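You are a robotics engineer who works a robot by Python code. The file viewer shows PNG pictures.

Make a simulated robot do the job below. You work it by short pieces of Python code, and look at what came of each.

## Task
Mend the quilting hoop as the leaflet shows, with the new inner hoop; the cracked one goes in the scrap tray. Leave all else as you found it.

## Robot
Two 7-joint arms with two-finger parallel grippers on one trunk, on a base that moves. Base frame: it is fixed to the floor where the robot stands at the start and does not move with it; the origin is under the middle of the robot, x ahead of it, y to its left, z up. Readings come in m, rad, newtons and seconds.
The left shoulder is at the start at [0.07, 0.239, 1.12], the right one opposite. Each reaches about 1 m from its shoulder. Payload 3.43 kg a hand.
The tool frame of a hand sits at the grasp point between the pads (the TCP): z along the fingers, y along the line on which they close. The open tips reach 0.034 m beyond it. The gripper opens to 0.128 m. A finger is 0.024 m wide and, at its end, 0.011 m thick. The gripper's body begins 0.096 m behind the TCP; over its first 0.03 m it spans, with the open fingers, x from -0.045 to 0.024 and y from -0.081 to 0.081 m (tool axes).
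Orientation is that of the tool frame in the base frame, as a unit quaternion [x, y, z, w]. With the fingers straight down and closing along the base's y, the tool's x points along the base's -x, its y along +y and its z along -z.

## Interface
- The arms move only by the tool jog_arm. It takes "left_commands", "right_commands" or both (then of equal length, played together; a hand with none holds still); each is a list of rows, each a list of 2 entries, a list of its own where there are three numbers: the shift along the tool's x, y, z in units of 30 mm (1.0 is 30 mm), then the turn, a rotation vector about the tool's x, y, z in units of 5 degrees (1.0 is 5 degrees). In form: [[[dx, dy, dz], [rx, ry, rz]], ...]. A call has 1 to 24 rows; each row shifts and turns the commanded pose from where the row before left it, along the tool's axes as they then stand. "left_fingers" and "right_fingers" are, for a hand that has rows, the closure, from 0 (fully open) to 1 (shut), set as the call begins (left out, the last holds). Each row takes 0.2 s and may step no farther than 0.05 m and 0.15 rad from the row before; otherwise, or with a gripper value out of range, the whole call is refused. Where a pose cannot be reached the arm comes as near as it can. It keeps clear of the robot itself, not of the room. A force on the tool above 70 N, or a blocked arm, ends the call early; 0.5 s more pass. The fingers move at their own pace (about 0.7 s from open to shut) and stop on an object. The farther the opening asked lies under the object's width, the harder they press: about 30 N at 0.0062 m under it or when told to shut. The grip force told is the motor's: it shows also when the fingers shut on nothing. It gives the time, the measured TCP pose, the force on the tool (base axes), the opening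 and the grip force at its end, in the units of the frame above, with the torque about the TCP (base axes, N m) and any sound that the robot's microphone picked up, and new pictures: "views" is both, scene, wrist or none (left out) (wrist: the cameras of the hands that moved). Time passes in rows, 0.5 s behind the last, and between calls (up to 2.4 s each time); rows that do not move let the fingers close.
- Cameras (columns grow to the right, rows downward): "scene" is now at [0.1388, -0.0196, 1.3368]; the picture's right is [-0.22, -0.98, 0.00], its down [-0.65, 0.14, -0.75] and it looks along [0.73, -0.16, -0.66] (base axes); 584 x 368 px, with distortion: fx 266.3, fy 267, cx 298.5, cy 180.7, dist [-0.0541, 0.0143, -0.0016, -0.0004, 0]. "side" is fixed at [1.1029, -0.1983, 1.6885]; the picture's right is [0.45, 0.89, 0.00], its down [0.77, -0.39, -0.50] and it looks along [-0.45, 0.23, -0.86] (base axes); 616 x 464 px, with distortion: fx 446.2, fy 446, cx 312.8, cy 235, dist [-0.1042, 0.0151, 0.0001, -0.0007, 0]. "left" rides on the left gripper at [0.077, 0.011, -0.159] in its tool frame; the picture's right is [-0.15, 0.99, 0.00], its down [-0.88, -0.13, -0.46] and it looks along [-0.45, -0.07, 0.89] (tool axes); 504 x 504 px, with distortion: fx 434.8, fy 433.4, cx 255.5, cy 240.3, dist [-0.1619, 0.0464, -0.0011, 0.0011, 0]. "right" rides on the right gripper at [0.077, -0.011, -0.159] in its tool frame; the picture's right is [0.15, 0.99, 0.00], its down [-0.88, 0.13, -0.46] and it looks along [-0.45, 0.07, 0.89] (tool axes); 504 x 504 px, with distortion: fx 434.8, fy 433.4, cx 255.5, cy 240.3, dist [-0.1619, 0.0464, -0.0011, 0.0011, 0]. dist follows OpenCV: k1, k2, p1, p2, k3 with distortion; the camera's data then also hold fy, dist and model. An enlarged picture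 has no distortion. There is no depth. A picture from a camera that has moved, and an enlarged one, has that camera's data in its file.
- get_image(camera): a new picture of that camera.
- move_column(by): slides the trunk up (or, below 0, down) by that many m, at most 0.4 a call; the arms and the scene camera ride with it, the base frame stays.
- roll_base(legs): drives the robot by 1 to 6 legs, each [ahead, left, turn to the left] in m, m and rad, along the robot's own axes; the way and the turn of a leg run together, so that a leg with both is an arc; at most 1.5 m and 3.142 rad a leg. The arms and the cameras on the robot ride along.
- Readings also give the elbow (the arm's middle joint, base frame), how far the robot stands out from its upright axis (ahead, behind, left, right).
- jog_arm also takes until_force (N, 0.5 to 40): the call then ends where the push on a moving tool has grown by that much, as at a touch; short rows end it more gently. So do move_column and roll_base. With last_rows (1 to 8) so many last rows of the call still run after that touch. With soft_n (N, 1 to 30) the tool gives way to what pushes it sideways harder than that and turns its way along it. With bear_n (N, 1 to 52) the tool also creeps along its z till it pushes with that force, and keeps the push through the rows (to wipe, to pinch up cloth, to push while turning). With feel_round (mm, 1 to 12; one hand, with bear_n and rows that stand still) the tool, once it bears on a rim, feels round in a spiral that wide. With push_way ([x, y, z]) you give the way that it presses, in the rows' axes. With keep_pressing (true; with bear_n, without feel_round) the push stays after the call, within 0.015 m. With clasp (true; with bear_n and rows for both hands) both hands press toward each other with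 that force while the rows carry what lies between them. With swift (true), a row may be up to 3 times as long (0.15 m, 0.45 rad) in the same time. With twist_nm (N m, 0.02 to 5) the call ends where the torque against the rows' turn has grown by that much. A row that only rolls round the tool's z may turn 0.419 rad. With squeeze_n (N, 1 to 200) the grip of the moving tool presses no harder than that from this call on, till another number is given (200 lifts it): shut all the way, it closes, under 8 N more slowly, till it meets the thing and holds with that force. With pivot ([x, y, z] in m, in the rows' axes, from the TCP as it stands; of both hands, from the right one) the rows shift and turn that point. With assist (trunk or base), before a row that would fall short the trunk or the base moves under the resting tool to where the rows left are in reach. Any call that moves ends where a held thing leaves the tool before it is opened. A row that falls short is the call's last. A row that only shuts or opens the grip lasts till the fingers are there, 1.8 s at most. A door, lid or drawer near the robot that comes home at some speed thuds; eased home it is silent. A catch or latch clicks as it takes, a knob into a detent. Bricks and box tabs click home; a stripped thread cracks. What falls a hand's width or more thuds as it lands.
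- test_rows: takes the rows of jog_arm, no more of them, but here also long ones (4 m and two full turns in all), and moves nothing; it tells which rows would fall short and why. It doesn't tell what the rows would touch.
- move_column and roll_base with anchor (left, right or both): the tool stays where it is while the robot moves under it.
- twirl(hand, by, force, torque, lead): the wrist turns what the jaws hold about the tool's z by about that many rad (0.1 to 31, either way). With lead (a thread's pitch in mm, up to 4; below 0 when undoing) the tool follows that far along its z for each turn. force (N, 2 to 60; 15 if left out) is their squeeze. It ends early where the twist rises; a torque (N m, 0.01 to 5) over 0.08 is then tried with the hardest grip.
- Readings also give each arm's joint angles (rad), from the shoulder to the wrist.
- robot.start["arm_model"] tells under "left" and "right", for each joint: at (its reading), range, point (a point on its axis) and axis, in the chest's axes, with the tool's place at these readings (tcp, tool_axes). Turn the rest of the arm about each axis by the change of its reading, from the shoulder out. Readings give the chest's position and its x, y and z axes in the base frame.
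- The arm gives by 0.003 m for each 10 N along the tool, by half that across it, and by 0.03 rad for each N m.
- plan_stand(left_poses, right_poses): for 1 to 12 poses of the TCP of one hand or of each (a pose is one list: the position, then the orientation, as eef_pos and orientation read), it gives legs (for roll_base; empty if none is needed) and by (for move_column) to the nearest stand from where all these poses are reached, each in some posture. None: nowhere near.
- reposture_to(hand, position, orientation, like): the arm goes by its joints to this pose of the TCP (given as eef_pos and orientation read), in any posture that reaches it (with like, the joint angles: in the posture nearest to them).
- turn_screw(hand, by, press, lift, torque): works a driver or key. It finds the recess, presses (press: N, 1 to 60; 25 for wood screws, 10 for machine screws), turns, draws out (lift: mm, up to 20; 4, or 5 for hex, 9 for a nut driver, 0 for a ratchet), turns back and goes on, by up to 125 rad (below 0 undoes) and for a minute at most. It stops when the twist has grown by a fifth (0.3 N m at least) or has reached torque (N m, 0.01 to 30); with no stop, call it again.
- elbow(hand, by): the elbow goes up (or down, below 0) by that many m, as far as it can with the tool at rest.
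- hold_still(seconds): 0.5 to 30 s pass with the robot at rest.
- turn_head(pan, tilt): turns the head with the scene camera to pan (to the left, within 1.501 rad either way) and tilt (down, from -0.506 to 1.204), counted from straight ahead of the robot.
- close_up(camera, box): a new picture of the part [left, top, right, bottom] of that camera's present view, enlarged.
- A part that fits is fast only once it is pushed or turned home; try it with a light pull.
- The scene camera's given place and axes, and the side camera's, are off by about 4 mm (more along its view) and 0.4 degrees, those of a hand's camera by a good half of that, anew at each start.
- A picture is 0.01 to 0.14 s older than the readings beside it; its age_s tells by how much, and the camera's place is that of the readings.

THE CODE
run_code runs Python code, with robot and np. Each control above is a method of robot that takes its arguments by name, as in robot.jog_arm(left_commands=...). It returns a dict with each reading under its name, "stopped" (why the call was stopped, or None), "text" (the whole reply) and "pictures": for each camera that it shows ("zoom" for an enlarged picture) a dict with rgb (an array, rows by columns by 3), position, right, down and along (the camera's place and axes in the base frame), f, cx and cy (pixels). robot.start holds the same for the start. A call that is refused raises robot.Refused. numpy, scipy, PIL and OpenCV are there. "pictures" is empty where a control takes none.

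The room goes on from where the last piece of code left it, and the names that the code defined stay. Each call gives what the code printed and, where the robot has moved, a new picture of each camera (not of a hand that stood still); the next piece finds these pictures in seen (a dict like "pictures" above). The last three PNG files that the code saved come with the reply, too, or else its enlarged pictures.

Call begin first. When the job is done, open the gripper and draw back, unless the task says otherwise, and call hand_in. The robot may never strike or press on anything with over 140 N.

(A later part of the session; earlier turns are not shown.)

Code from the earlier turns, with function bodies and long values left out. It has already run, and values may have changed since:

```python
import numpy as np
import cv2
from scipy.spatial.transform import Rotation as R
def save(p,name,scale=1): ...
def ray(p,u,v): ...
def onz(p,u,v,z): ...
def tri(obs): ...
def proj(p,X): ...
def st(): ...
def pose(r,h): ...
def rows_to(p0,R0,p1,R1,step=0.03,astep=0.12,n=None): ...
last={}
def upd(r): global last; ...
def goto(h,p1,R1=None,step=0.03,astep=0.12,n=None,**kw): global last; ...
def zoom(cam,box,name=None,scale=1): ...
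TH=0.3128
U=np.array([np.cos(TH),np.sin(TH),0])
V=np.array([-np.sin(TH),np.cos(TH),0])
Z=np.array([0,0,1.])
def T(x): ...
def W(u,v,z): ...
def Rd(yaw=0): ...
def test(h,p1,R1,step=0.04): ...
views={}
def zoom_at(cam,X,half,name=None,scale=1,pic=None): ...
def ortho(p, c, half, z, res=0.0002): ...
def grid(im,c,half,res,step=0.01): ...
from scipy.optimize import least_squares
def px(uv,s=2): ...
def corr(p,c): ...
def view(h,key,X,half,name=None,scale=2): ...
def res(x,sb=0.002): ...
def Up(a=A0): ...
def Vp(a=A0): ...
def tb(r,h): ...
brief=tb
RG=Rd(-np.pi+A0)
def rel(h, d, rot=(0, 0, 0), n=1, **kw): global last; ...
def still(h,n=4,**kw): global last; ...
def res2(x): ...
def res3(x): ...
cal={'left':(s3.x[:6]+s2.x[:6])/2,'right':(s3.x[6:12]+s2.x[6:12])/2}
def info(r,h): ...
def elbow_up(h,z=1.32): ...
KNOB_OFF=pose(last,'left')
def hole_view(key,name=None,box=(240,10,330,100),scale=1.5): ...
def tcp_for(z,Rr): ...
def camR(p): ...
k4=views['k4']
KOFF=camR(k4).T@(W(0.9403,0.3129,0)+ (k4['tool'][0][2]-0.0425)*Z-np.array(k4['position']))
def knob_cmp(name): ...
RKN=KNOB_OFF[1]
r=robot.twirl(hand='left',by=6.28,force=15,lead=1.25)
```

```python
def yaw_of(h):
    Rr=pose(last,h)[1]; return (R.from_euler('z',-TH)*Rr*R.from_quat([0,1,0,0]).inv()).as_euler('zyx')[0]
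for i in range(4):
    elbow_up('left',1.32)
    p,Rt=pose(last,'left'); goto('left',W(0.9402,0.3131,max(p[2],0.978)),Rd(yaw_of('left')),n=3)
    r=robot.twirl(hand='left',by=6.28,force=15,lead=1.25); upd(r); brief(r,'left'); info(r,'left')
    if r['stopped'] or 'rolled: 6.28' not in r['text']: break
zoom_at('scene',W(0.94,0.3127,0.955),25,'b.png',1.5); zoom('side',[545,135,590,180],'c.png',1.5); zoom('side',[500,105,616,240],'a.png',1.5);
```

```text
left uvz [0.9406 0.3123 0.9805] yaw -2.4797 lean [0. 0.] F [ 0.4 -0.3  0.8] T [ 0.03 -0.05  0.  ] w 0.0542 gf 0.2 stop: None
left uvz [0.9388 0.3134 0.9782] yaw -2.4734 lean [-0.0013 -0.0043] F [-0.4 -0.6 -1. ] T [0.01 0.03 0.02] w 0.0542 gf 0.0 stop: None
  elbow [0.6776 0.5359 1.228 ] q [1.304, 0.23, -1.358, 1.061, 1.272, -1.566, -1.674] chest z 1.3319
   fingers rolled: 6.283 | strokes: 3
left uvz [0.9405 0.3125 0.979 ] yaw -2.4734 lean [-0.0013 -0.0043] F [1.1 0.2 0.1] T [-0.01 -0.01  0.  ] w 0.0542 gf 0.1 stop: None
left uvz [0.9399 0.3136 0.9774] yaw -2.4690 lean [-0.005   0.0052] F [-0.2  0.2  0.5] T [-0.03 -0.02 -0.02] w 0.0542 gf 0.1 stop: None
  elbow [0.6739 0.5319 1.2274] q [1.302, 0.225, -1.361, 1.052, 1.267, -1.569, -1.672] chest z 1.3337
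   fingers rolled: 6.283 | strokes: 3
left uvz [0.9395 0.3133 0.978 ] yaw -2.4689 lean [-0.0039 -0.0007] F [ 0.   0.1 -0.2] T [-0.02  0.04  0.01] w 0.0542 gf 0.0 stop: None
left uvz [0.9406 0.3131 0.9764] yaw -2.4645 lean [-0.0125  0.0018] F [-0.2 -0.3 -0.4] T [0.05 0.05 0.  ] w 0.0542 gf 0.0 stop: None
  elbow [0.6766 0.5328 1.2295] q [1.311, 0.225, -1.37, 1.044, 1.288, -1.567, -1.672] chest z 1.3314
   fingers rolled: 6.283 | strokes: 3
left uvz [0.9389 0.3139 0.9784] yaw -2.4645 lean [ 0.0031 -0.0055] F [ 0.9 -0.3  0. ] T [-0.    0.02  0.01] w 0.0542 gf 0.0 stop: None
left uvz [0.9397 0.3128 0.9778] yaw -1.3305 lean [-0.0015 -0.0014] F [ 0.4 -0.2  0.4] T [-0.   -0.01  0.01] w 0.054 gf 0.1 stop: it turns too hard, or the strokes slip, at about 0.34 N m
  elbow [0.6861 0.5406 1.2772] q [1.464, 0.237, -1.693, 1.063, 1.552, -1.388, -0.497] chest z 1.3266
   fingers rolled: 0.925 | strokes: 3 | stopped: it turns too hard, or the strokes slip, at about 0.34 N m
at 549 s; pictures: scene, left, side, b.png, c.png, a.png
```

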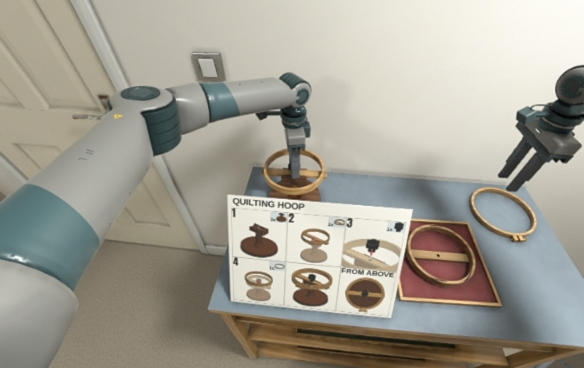

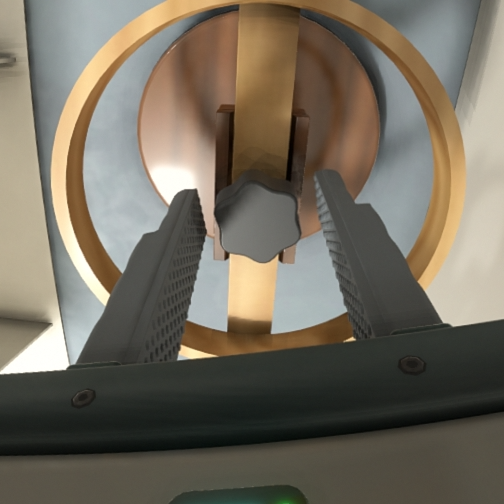

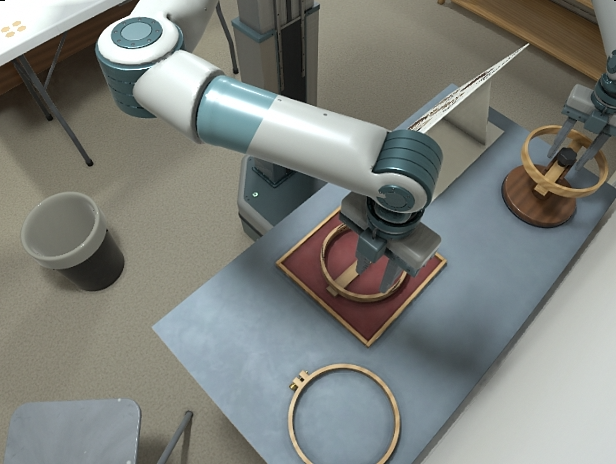

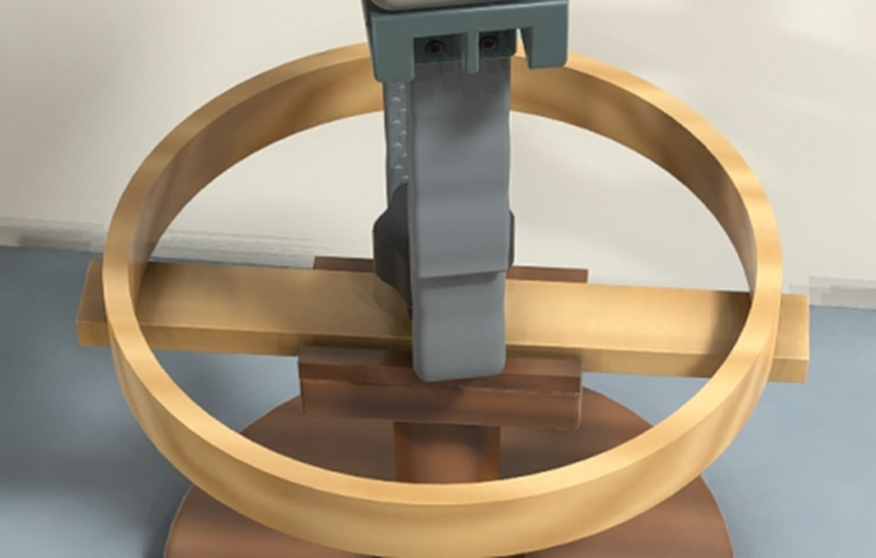

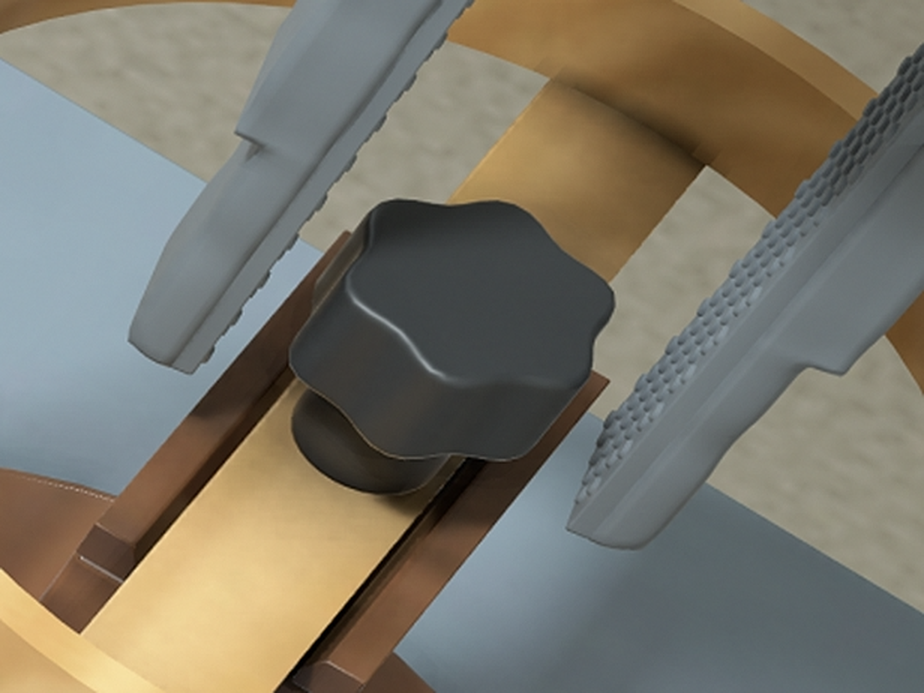

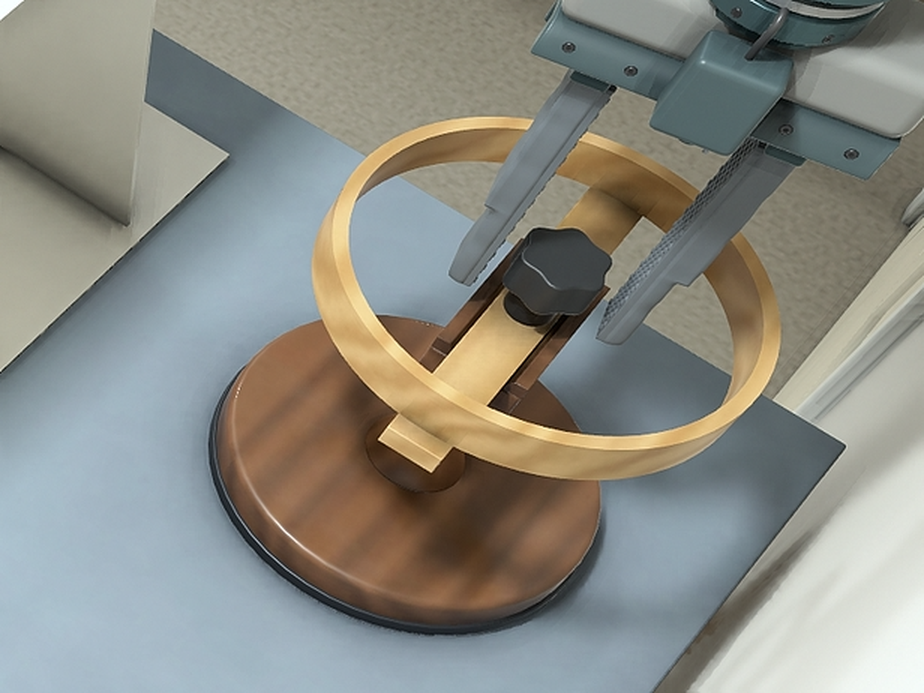

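```python
p=view('left','kt',W(0.9403,0.3128,0.966),110)
c=(0.9403,0.3128)
save(np.hstack([ortho(corr(views['k3'],cal['left']),c,0.04,0.966,0.00016),ortho(corr(p,cal['left']),c,0.04,0.966,0.00016)]),'a.png')
r=goto('left',W(0.9402,0.3129,0.978),Rd(-1.42),n=3)
r=still('left',n=6,left_fingers=1.0,squeeze_n=10)
r=still('left',n=4,left_fingers=1.0,squeeze_n=200)
r=rel('left',[0,0,0],rot=[0,0,-0.10],n=16,twist_nm=0.22)
r=still('left')
```

```text
left uvz [0.94   0.3143 0.9787] yaw -1.4211 lean [-0.0056  0.0005] F [-0.4 -1.  -1.2] T [ 0.04 -0.01 -0.01] w 0.054 gf 0.1 stop: None
left uvz [0.9399 0.314  0.9795] yaw -1.4211 lean [-0.0028  0.0002] F [-2.1  0.3 -0.5] T [-0.01 -0.04 -0.03] w 0.0366 gf 8.2 stop: None
left uvz [0.9399 0.314  0.9795] yaw -1.4211 lean [-0.0028  0.0002] F [-2.9 -0.1  0.3] T [-0.03 -0.    0.04] w 0.0362 gf 28.9 stop: None
left uvz [0.9399 0.314  0.9795] yaw -1.4255 lean [-0.0043 -0.0011] F [-1.6  1.9  0.2] T [-0.02 -0.03 -0.11] w 0.0362 gf 28.5 stop: stopped in row 4 (left hand): the torque grew by the amount asked; the commanded pose is now the measured one
left uvz [0.9399 0.314  0.9795] yaw -1.4228 lean [-0.0056  0.0005] F [-1.5  0.7  0.4] T [-0.01 -0.05 -0.06] w 0.0362 gf 28.2 stop: None
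at 556 s; pictures: scene, left, side, a.png
```

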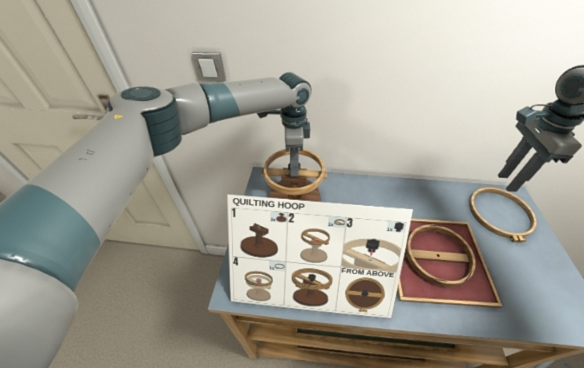

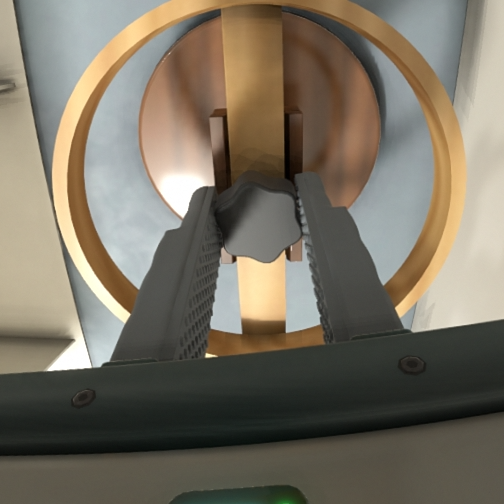

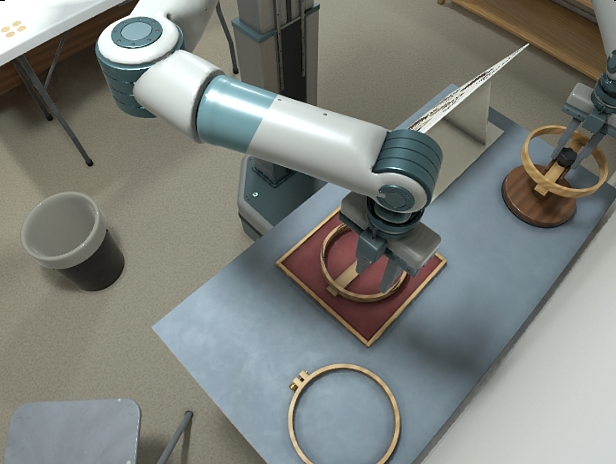

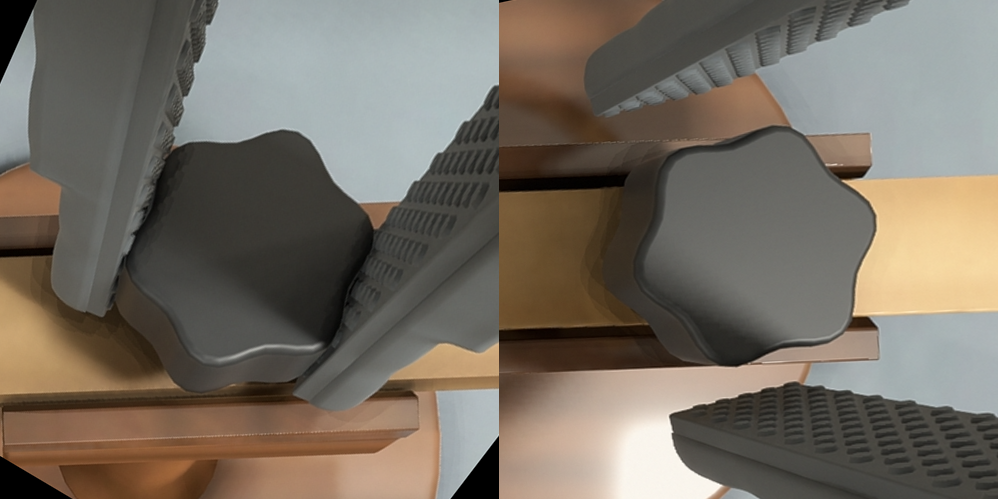

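```python
r=still('left',n=4,left_fingers=0.6)
r=goto('left',W(0.9398,0.3130,0.978),Rd(-1.347),n=3)
r=still('left',n=6,left_fingers=1.0,squeeze_n=10)
r=still('left',n=4,left_fingers=1.0,squeeze_n=200)
for i in range(10):
    r=rel('left',[0,0,0],rot=[0,0,-0.015],n=2)
    tz=r['left_ft_torque'][2]
    if abs(tz)>0.40 or yaw_of('left')<-1.46: break
p=view('left','kt2',W(0.9403,0.3128,0.966),110)
save(np.hstack([ortho(corr(views['kt'],cal['left']),c,0.04,0.966,0.00016),ortho(corr(p,cal['left']),c,0.04,0.966,0.00016)]),'a.png')
zoom('side',[500,105,616,240],'b.png',1.5);
```

```text
left uvz [0.9404 0.3138 0.9794] yaw -1.4228 lean [-0.0056  0.0005] F [-0.1 -0.4  0.8] T [ 0.   -0.03 -0.03] w 0.051 gf 0.1 stop: None
left uvz [0.9403 0.3137 0.9763] yaw -1.3484 lean [-0.0001 -0.0028] F [ 0.3  0.6 -0.1] T [ 0.03 -0.03 -0.03] w 0.051 gf 0.1 stop: None
left uvz [0.9406 0.3131 0.976 ] yaw -1.3466 lean [ 0.0028 -0.0001] F [ 3.  -2.  -0.5] T [-0.04 -0.02  0.05] w 0.0359 gf 8.2 stop: None
left uvz [0.9406 0.3131 0.976 ] yaw -1.3466 lean [ 0.0028 -0.0001] F [ 3.9 -0.7 -0.1] T [ 0.02 -0.01 -0.02] w 0.0348 gf 29.1 stop: None
left uvz [0.9406 0.3131 0.976 ] yaw -1.3466 lean [ 0.0028 -0.0001] F [ 2.5 -2.5 -0.3] T [-0.03  0.02  0.3 ] w 0.0348 gf 29.0 stop: None
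left uvz [0.9406 0.3131 0.976 ] yaw -1.3628 lean [ 0.0057 -0.0003] F [ 2.8 -1.8  0.4] T [ 0.01 -0.04  0.3 ] w 0.0348 gf 28.5 stop: None
left uvz [0.9406 0.3131 0.976 ] yaw -1.3806 lean [0.0015 0.0013] F [ 2.8 -2.3  0. ] T [-0.02 -0.03  0.34] w 0.0348 gf 28.8 stop: None
left uvz [0.9405 0.3131 0.976 ] yaw -1.3923 lean [0.0043 0.0011] F [ 2.2 -0.2  0.1] T [-0.01 -0.04  0.34] w 0.0348 gf 28.8 stop: None
left uvz [0.9382 0.3119 0.9768] yaw -1.4111 lean [ 0.0028 -0.0002] F [3.2 0.  0.4] T [-0.02 -0.04  0.34] w 0.0348 gf 29.1 stop: None
left uvz [0.9382 0.3119 0.9768] yaw -1.4255 lean [0.0015 0.0013] F [ 2.9 -0.   0.4] T [-0.04 -0.01  0.38] w 0.0348 gf 28.9 stop: None
left uvz [0.9382 0.3119 0.9768] yaw -1.4461 lean [ 0.0056 -0.0005] F [ 2.1 -0.4  0.9] T [ 0.02 -0.04  0.25] w 0.0348 gf 28.4 stop: None
left uvz [0.9382 0.3119 0.9768] yaw -1.4516 lean [0.0015 0.0013] F [3.5 1.  0.8] T [-0.05 -0.03  0.36] w 0.0348 gf 28.5 stop: None
left uvz [0.9382 0.3119 0.9768] yaw -1.4705 lean [ 0.0056 -0.0006] F [2.5 1.2 1. ] T [ 0.03 -0.02  0.38] w 0.0348 gf 28.5 stop: None
at 568 s; pictures: scene, side, a.png, b.png
```

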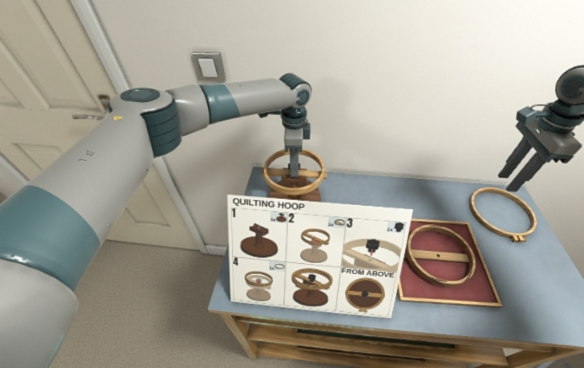

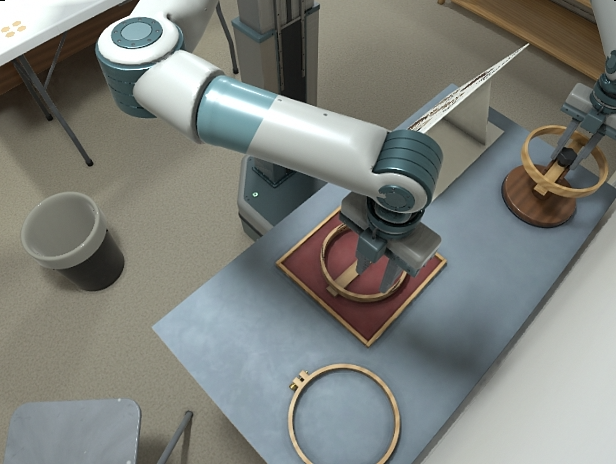

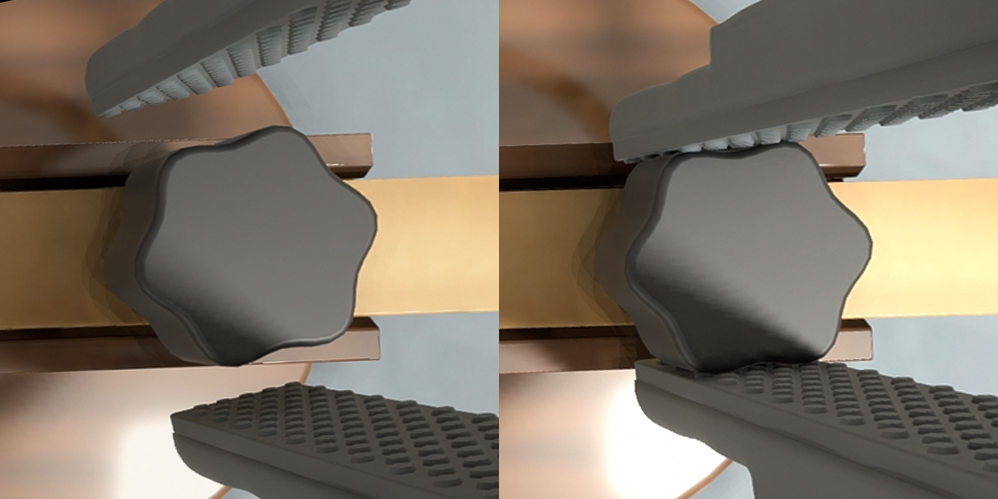

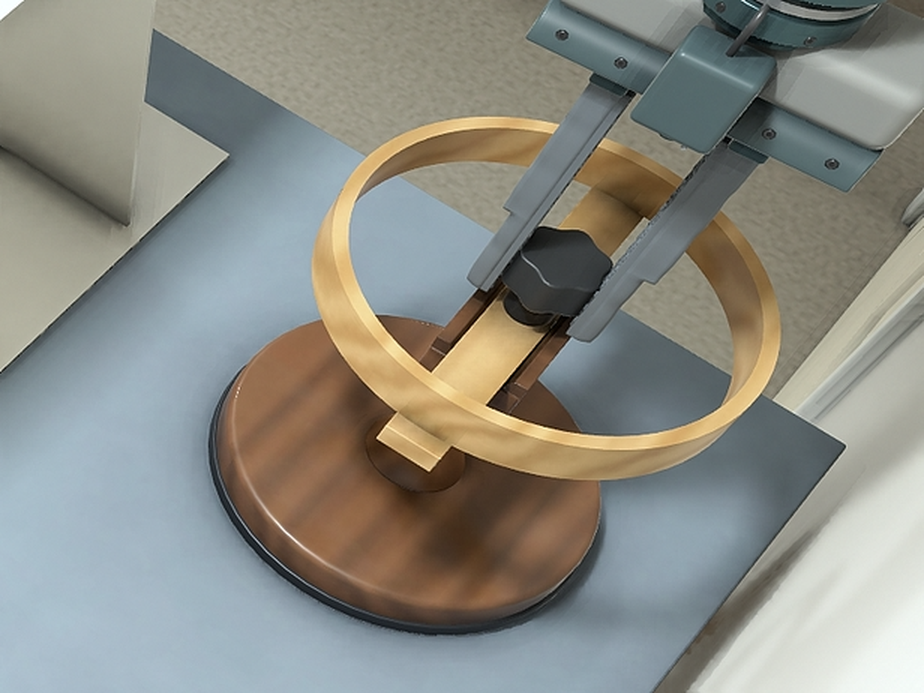

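```python
r=rel('left',[0,0,0],rot=[0,0,0.008],n=2)
r=rel('left',0.003*Z,n=10,until_force=3)
r=still('left',n=5,left_fingers=0.55)
r=rel('left',0.08*Z,n=10)
elbow_up('left',1.33)
r=goto('left',W(0.90,0.32,1.13),Rd(0),left_fingers=0.0)
p=view('left','f1',W(0.94,0.3127,0.956),190)
c=(0.94,0.3127)
save(grid(ortho(corr(p,cal['left']),c,0.125,0.956,0.00025),c,0.125,0.00025),'a.png')
zoom('side',[500,105,616,240],'b.png',1.5);
```

```text
left uvz [0.9382 0.3119 0.9768] yaw -1.4749 lean [0.0044 0.0009] F [2.3 0.8 0.5] T [-0.03 -0.02  0.04] w 0.0348 gf 28.4 stop: None
left uvz [0.9382 0.3119 0.9768] yaw -1.4749 lean [0.0044 0.0009] F [ 1.6  1.1 -0.6] T [-0.02 -0.03  0.  ] w 0.0348 gf 28.8 stop: stopped in row 8 (left hand): the force on the tool changed by as much as was asked; the commanded pose now lies on the row's line, as far along as the tool got
left uvz [0.9379 0.3123 0.9767] yaw -1.4749 lean [0.0031 0.0025] F [-0.4  0.2 -0.2] T [-0.01 -0.01  0.01] w 0.0572 gf 0.0 stop: None
left uvz [0.9395 0.3127 1.0556] yaw -1.4749 lean [0.0031 0.0025] F [ 0.4  0.3 -0.9] T [ 0.01 -0.07  0.01] w 0.0572 gf 0.0 stop: None
left uvz [0.9001 0.3201 1.1319] yaw 0.0024 lean [ 0.0017 -0.0023] F [ 0.  -0.6 -0.5] T [-0.01  0.   -0.04] w 0.1279 gf 0.1 stop: None
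at 579 s; pictures: scene, left, side, a.png, b.png
```

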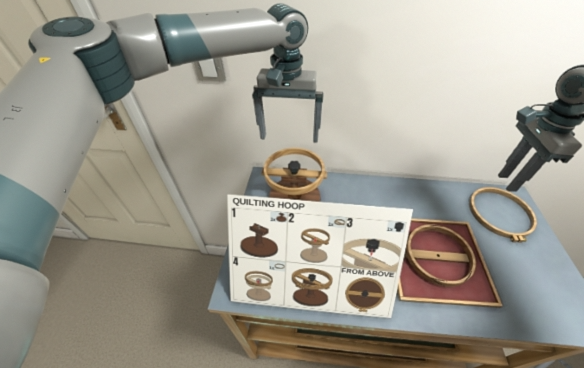

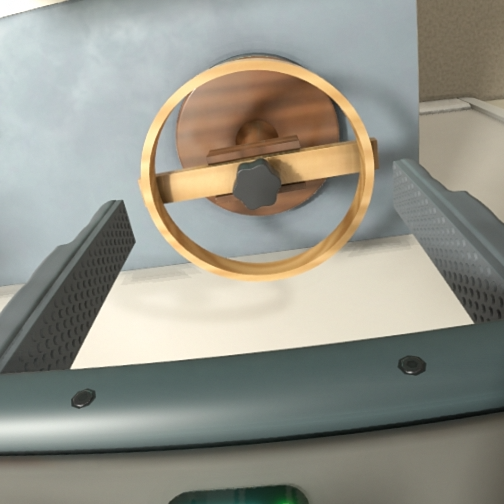

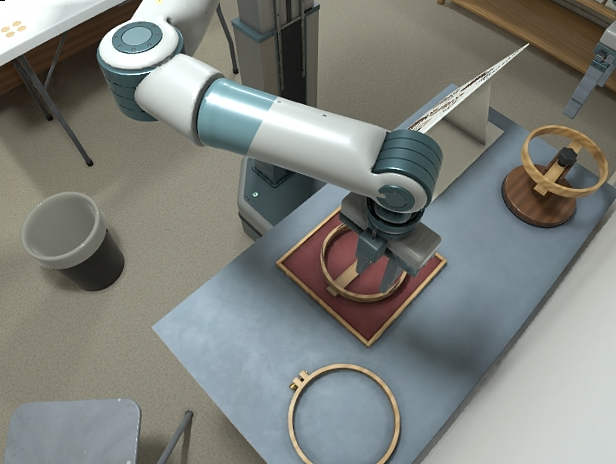

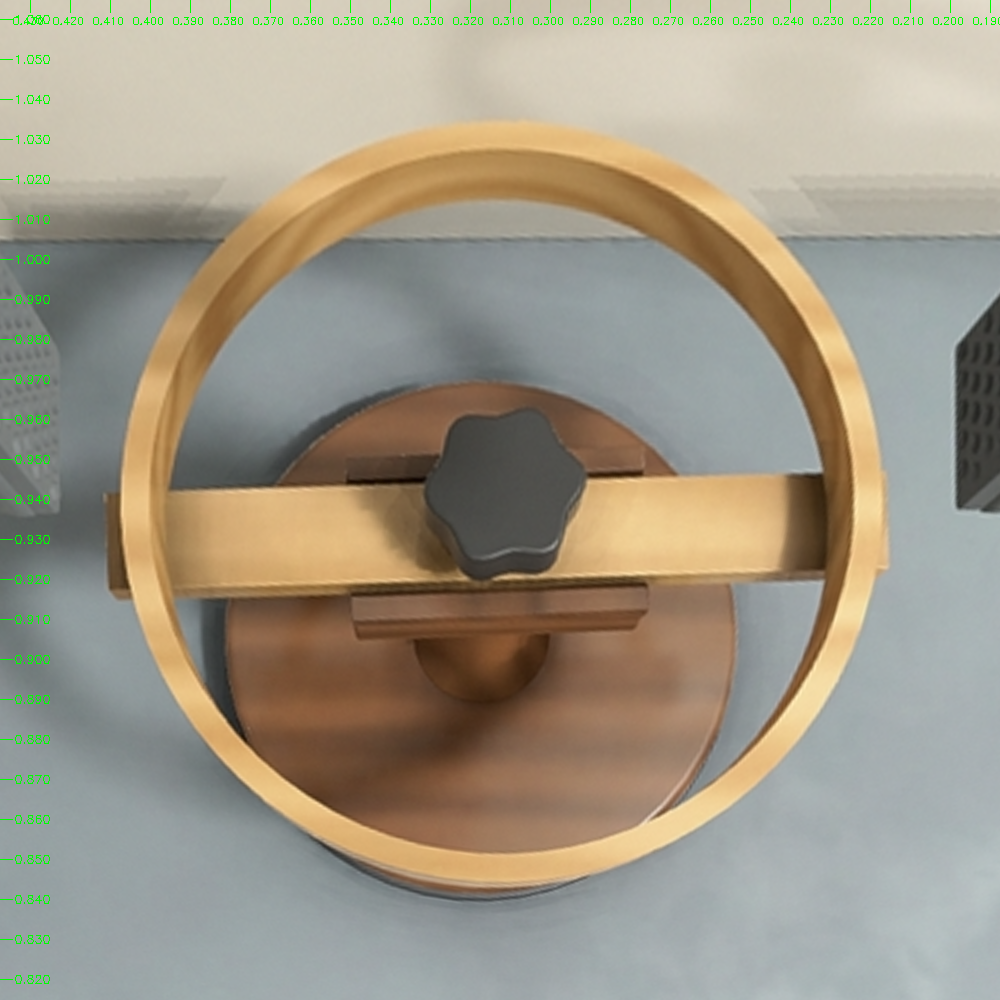

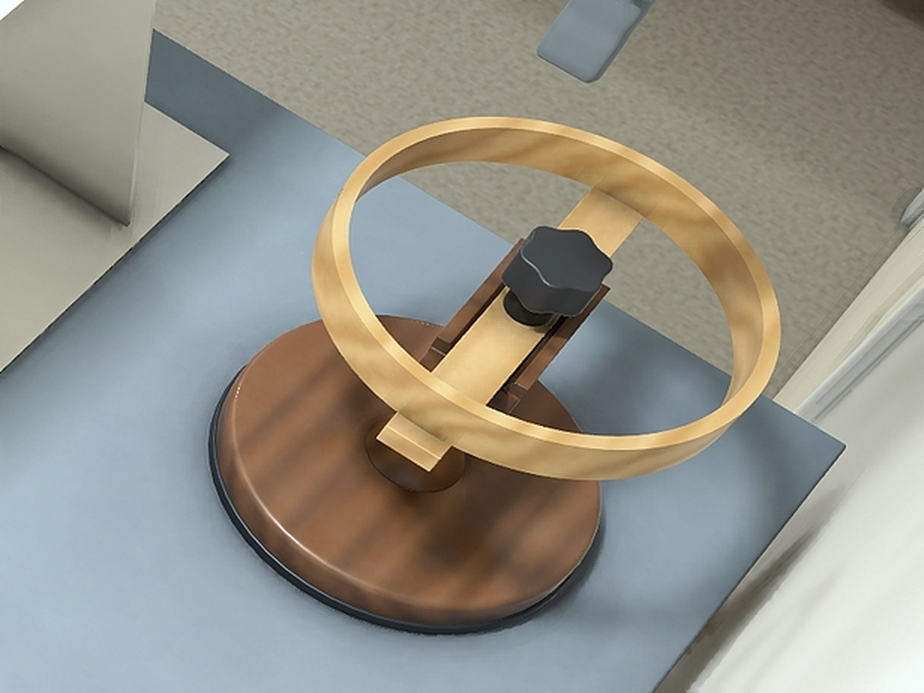

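```python
r=goto('left',W(0.95,0.50,1.15),Rd(-np.pi/2)); elbow_up('left',1.35); info(last,'left')
PO=W(0.8350,-0.4148,0)
r=goto('right',PO+0.95*Z,RG,right_fingers=0.42)
r=goto('right',PO+0.875*Z,RG,step=0.008)
r=goto('right',PO+0.8365*Z,RG,step=0.002,until_force=2.5)
p=view('right','g3',pose(last,'right')[0]-0.0245*Z,130,'a.png'); brief(last,'right')
```

```text
left uvz [0.9516 0.5016 1.1484] yaw -1.5742 lean [ 0.0007 -0.0044] F [ 0.4 -0.4 -0.3] T [-0.02  0.04 -0.02] w 0.1279 gf 0.1 stop: None
  elbow [0.6455 0.6619 1.3636] q [1.698, 0.543, -1.623, 1.129, 1.663, -1.623, -0.988] chest z 1.3191
   
right uvz [ 0.836  -0.4142  0.9504] yaw -3.1024 lean [ 0.0037 -0.0025] F [ 0.2  0.  -0.1] T [-0.01 -0.01  0.01] w 0.0742 gf 0.0 stop: None
right uvz [ 0.8348 -0.4158  0.8768] yaw -3.1027 lean [-0.0014  0.0042] F [ 0.2 -0.2 -0.1] T [ 0.01 -0.03 -0.05] w 0.0742 gf 0.0 stop: None
right uvz [ 0.8358 -0.4151  0.8356] yaw -3.1027 lean [-0.0017  0.0023] F [-0.1 -0.1  0.7] T [-0.03 -0.01  0.  ] w 0.0742 gf 0.1 stop: None
right uvz [ 0.836  -0.415   0.8355] yaw -3.0984 lean [0.0003 0.002 ] F [ 0.4 -0.4 -0.3] T [-0.01  0.    0.  ] w 0.0742 gf 0.1 stop: None
at 595 s; pictures: scene, right, left, side, a.png
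```

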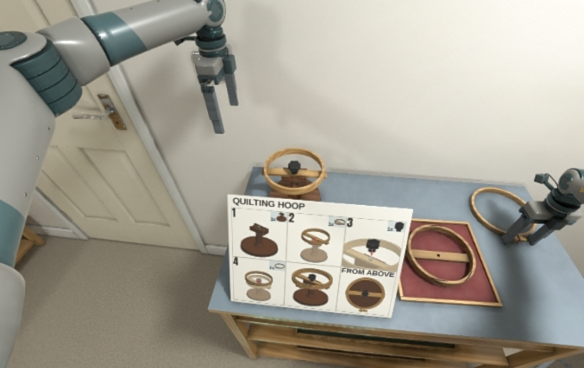

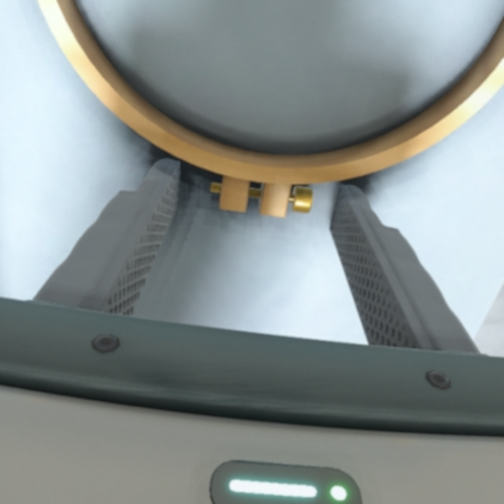

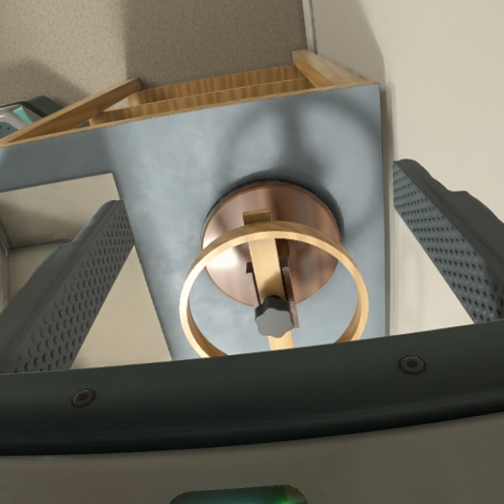

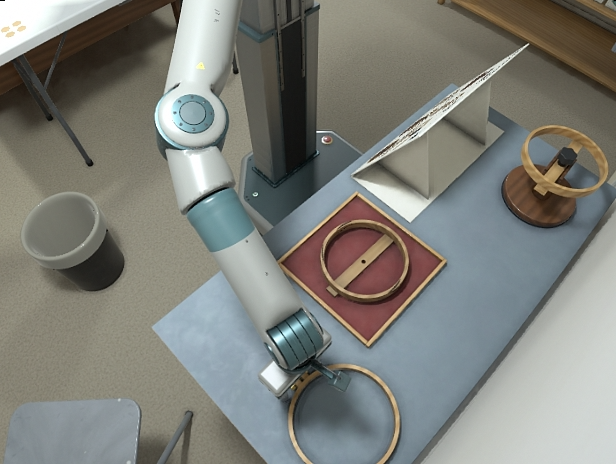

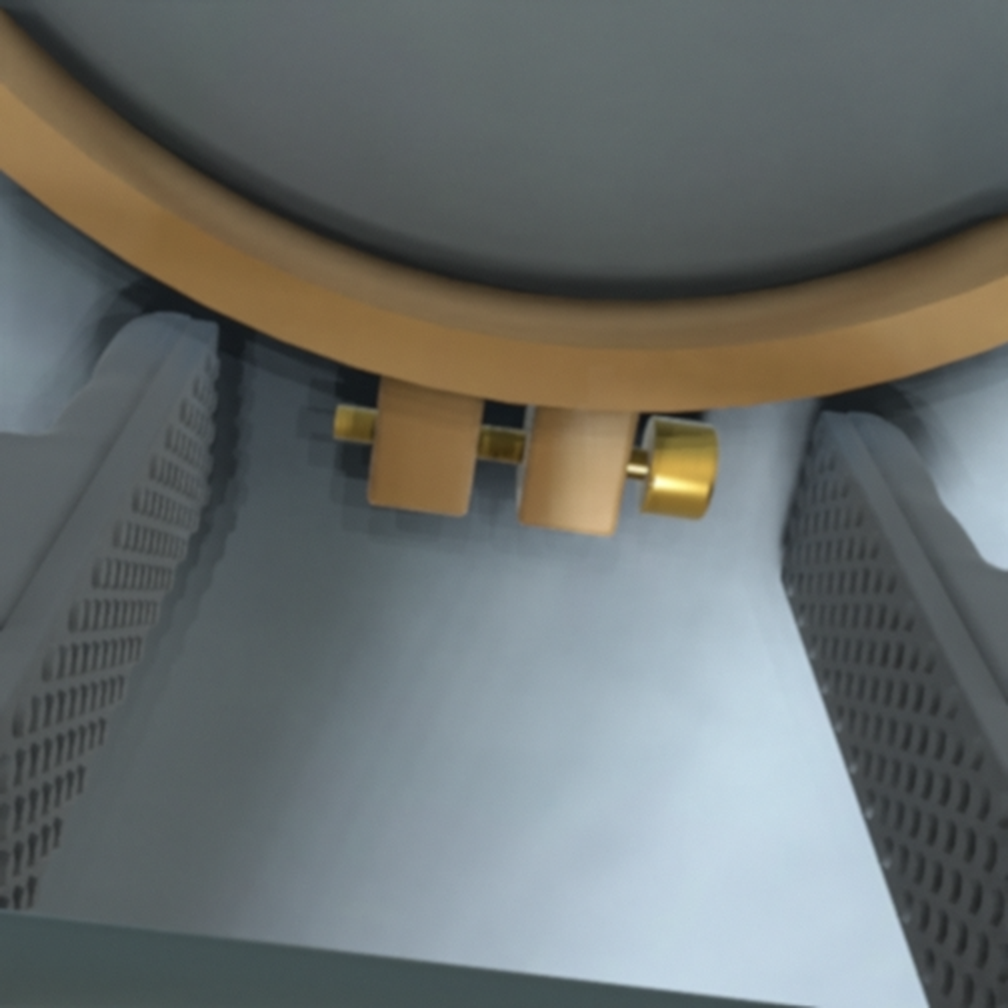

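```python
r=still('right',n=8,right_fingers=1.0,squeeze_n=8)
r=still('right',n=6,right_fingers=1.0,squeeze_n=200)
assert 0.043<r['right_gripper_width']<0.047
def full(h,key):
    upd(st()); p=zoom(h,(0,0,504,504)); p['tool']=pose(last,h); views[key]=p; return p
pA=full('right','ring_table'); OUT2=pose(last,'right')
r=rel('right',0.03*Z,n=8)
r=rel('right',0.17*Z,n=10)
r=goto('right',W(0.8237,-0.05,1.04),RG,step=0.018)
r=goto('right',W(0.8237,0.305,1.03),RG,step=0.018); elbow_up('right',1.32); info(last,'right')
r=goto('right',W(0.8237,0.305,0.999),RG,step=0.004,until_force=2.5)
pB=full('right','ring1'); save(pB,'a.png',2)
pL=view('left','ringL',W(0.94,0.35,0.965),130,'b.png')
zoom('side',[500,95,616,230],'c.png',2);
```

```text
right uvz [ 0.8357 -0.4152  0.836 ] yaw -3.0984 lean [0. 0.] F [-0.1 -0.4  0.3] T [-0.04 -0.01  0.02] w 0.0457 gf 9.0 stop: None
right uvz [ 0.836  -0.4147  0.836 ] yaw -3.0984 lean [-0.002   0.0003] F [ 0.  -0.3 -0.4] T [-0.05 -0.    0.04] w 0.0451 gf 29.6 stop: None
right uvz [ 0.8346 -0.4146  0.8656] yaw -3.0984 lean [-0.004   0.0005] F [-0.5 -0.3 -0.6] T [-0.02  0.07  0.01] w 0.0451 gf 29.2 stop: None
right uvz [ 0.8334 -0.4127  1.0351] yaw -3.0984 lean [-0.0023 -0.0017] F [ 0.3  0.1 -1.4] T [-0.    0.09  0.01] w 0.0451 gf 28.6 stop: None
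right uvz [ 0.8256 -0.0502  1.0401] yaw -3.0984 lean [0.0023 0.0017] F [-0.2  0.1 -1.2] T [-0.01  0.07  0.01] w 0.0451 gf 29.2 stop: None
right uvz [0.8247 0.3035 1.0296] yaw -3.1106 lean [ 0.0054 -0.0048] F [ 0.1 -0.7 -1.2] T [ 0.02  0.03 -0.01] w 0.0451 gf 29.4 stop: None
  elbow [ 0.6959 -0.008   1.3178] q [1.562, 0.07, -1.726, 1.367, -1.555, 1.417, 1.265] chest z 1.3265
   
right uvz [0.826  0.305  1.0009] yaw -3.0984 lean [-0.0014  0.0042] F [ 0.3 -0.8 -1.9] T [ 0.02  0.09 -0.02] w 0.0451 gf 29.3 stop: None
at 619 s; pictures: scene, right, side, a.png, b.png, c.png
```

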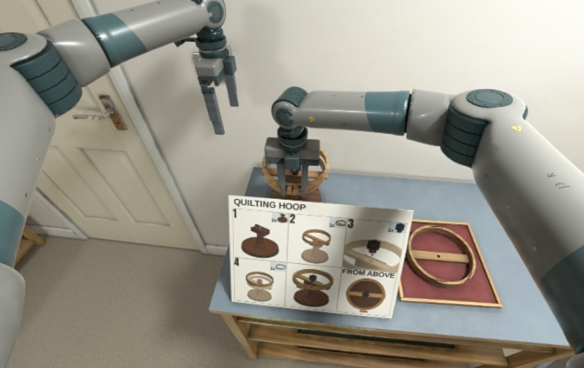

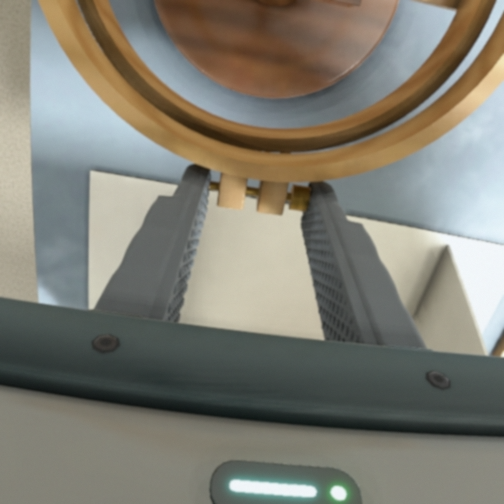

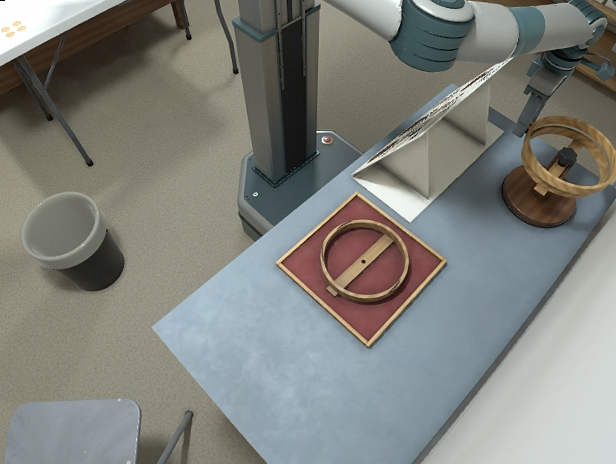

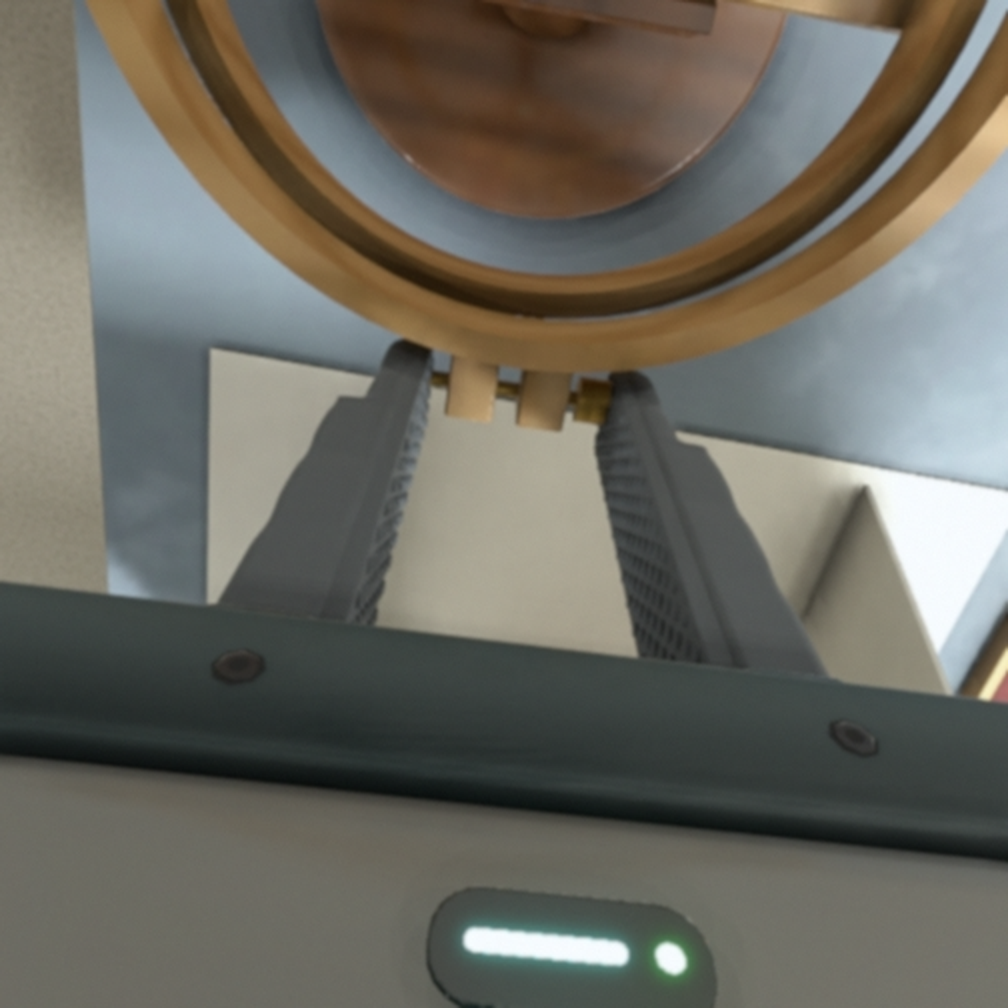

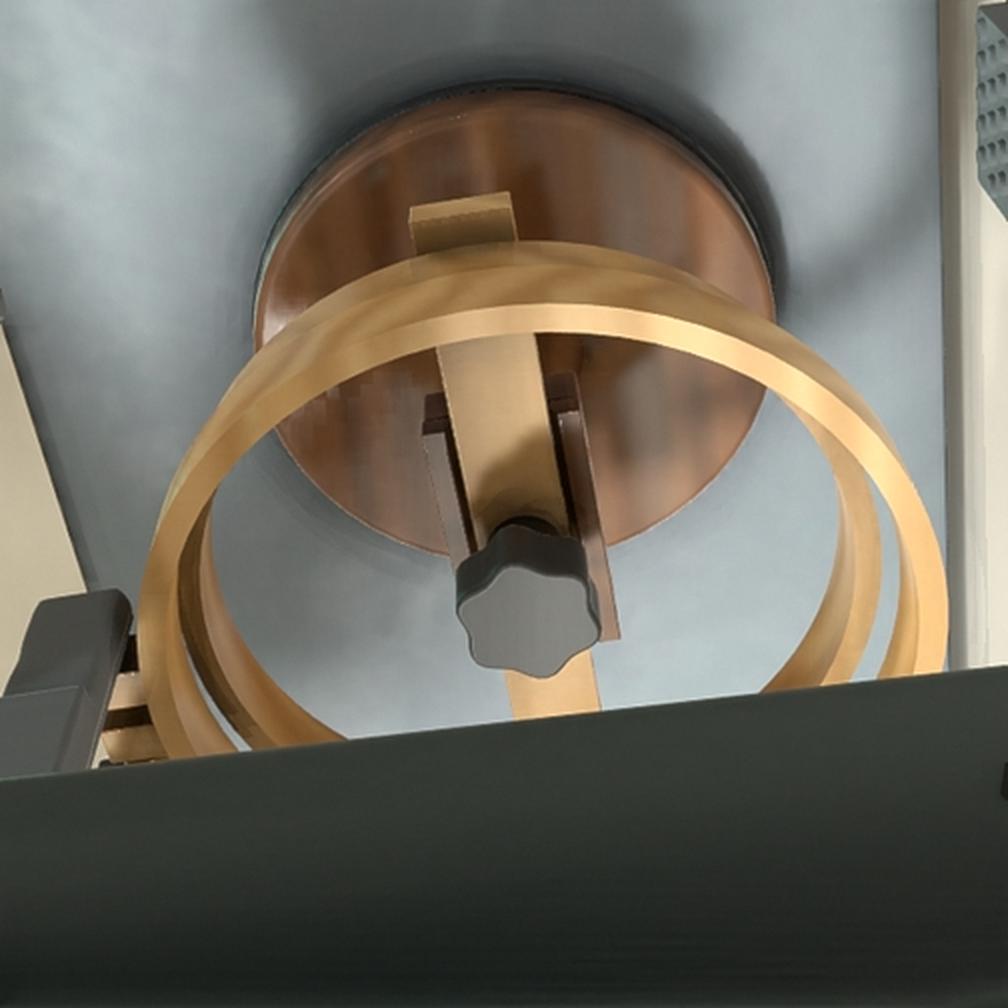

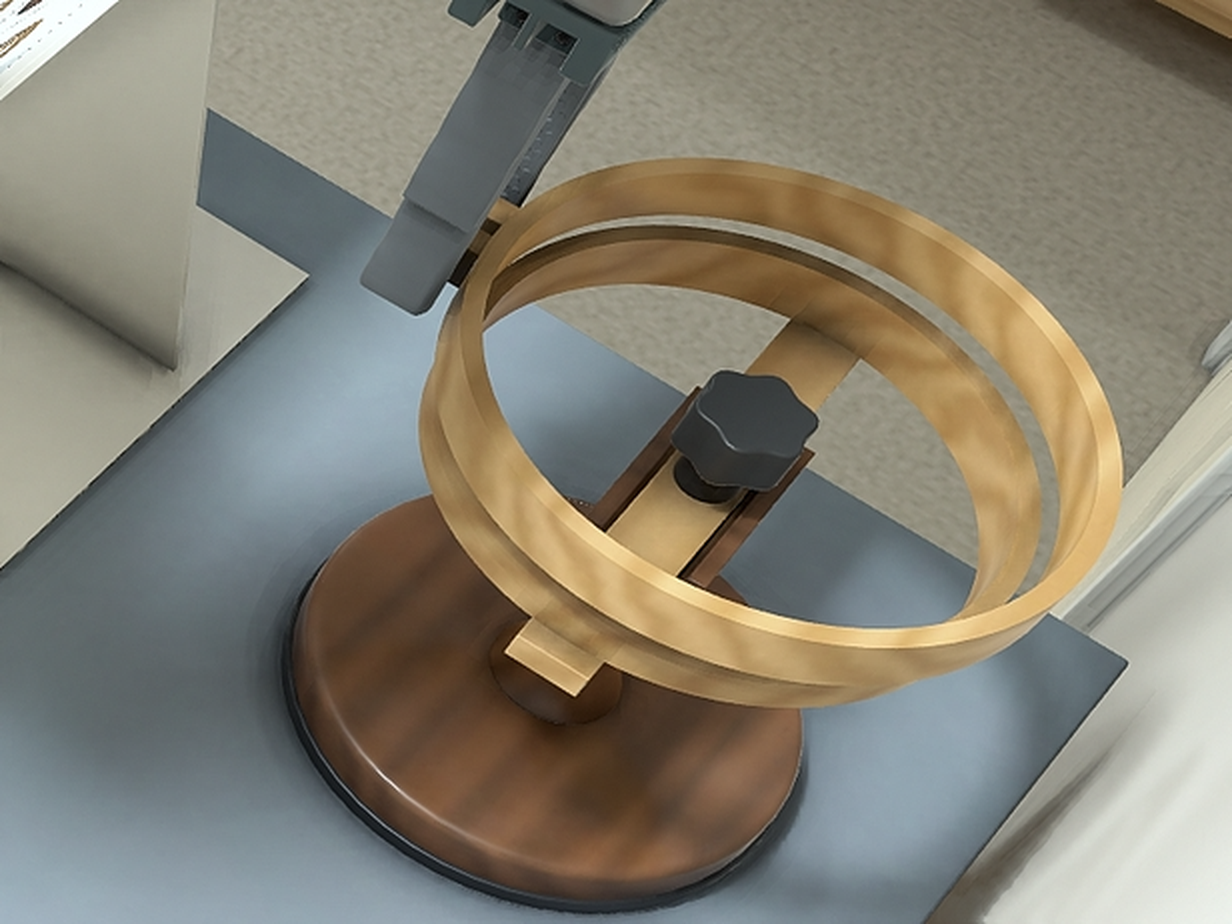

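```python
from scipy.ndimage import map_coordinates, gaussian_filter
def fit_circle(p,c0,Rr,z,angs,win=0.004,freeR=True,draw=None):
    im=gaussian_filter(p['rgb'].astype(float),(0.8,0.8,0))
    rr=np.arange(Rr-win,Rr+win,0.00005); pts=[]
    for a in np.radians(angs):
        X=np.array([W(c0[0]+r_*np.cos(a),c0[1]+r_*np.sin(a),z) for r_ in rr]); uv=proj(p,X)
        if uv.min()<2 or uv[:,0].max()>im.shape[1]-3 or uv[:,1].max()>im.shape[0]-3: continue
        f=map_coordinates(im[...,0]-im[...,2],[uv[:,1],uv[:,0]],order=1)
        g=np.abs(np.gradient(gaussian_filter(f,3))); i=np.argmax(g)
        if 3<i<len(rr)-4: pts.append(T(X[i])[:2])
    pts=np.array(pts)
    fn=lambda x:np.hypot(pts[:,0]-x[0],pts[:,1]-x[1])-(x[2] if freeR else Rr)
    s_=least_squares(fn,[c0[0],c0[1],Rr],loss='cauchy',f_scale=0.00015)
    if draw is not None:
        for uv in proj(p,[W(a,b,z) for a,b in pts]): cv2.circle(draw,(int(round(uv[0]*2+0.5)),int(round(uv[1]*2+0.5))),2,(0,255,0),-1)
    print('  centre',s_.x.round(5),'n',len(pts),'med res mm %.3f'%(np.median(np.abs(s_.fun))*1000))
    return s_.x
def big(p): return np.ascontiguousarray(cv2.resize(p['rgb'],None,fx=2,fy=2,interpolation=cv2.INTER_CUBIC))
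c0=(0.940,0.3125)
def measure(pR,pL=None):
    q=corr(pR,cal['right']); d=big(q); zo=pR['tool'][0][2]-0.0144
    A=list(range(100,160,2))+list(range(204,262,2))
    print('right cam: inner bottom edge, outer top edge')
    a=fit_circle(q,c0,0.0875,0.9345,list(range(100,262,2)),draw=d); b=fit_circle(q,c0,0.1035,zo,A,draw=d); save(d,'a.png')
    print('  outer-inner mm',(b-a)[:2]*1000)
    if pL is not None:
        q=corr(pL,cal['left']); d=big(q)
        print('left cam')
        a=fit_circle(q,c0,0.0875,0.9345,list(range(-35,20,2))+list(range(162,220,2)),draw=d)
        b=fit_circle(q,c0,0.0962,zo,list(range(22,160,2)),win=0.003,draw=d); save(d,'b.png')
        print('  outer-inner mm',(b-a)[:2]*1000)
measure(pB,pL)
```

```text
right cam: inner bottom edge, outer top edge
  centre [0.9409 0.3131 0.0886] n 73 med res mm 0.092
  centre [0.9404 0.3124 0.1002] n 44 med res mm 0.046
  outer-inner mm [-0.5003 -0.6836]
left cam
  centre [0.9391 0.3118 0.0879] n 57 med res mm 0.067
  centre [0.9422 0.3134 0.0947] n 69 med res mm 0.109
  outer-inner mm [3.0734 1.6017]
at 619 s; pictures: a.png, b.png
```

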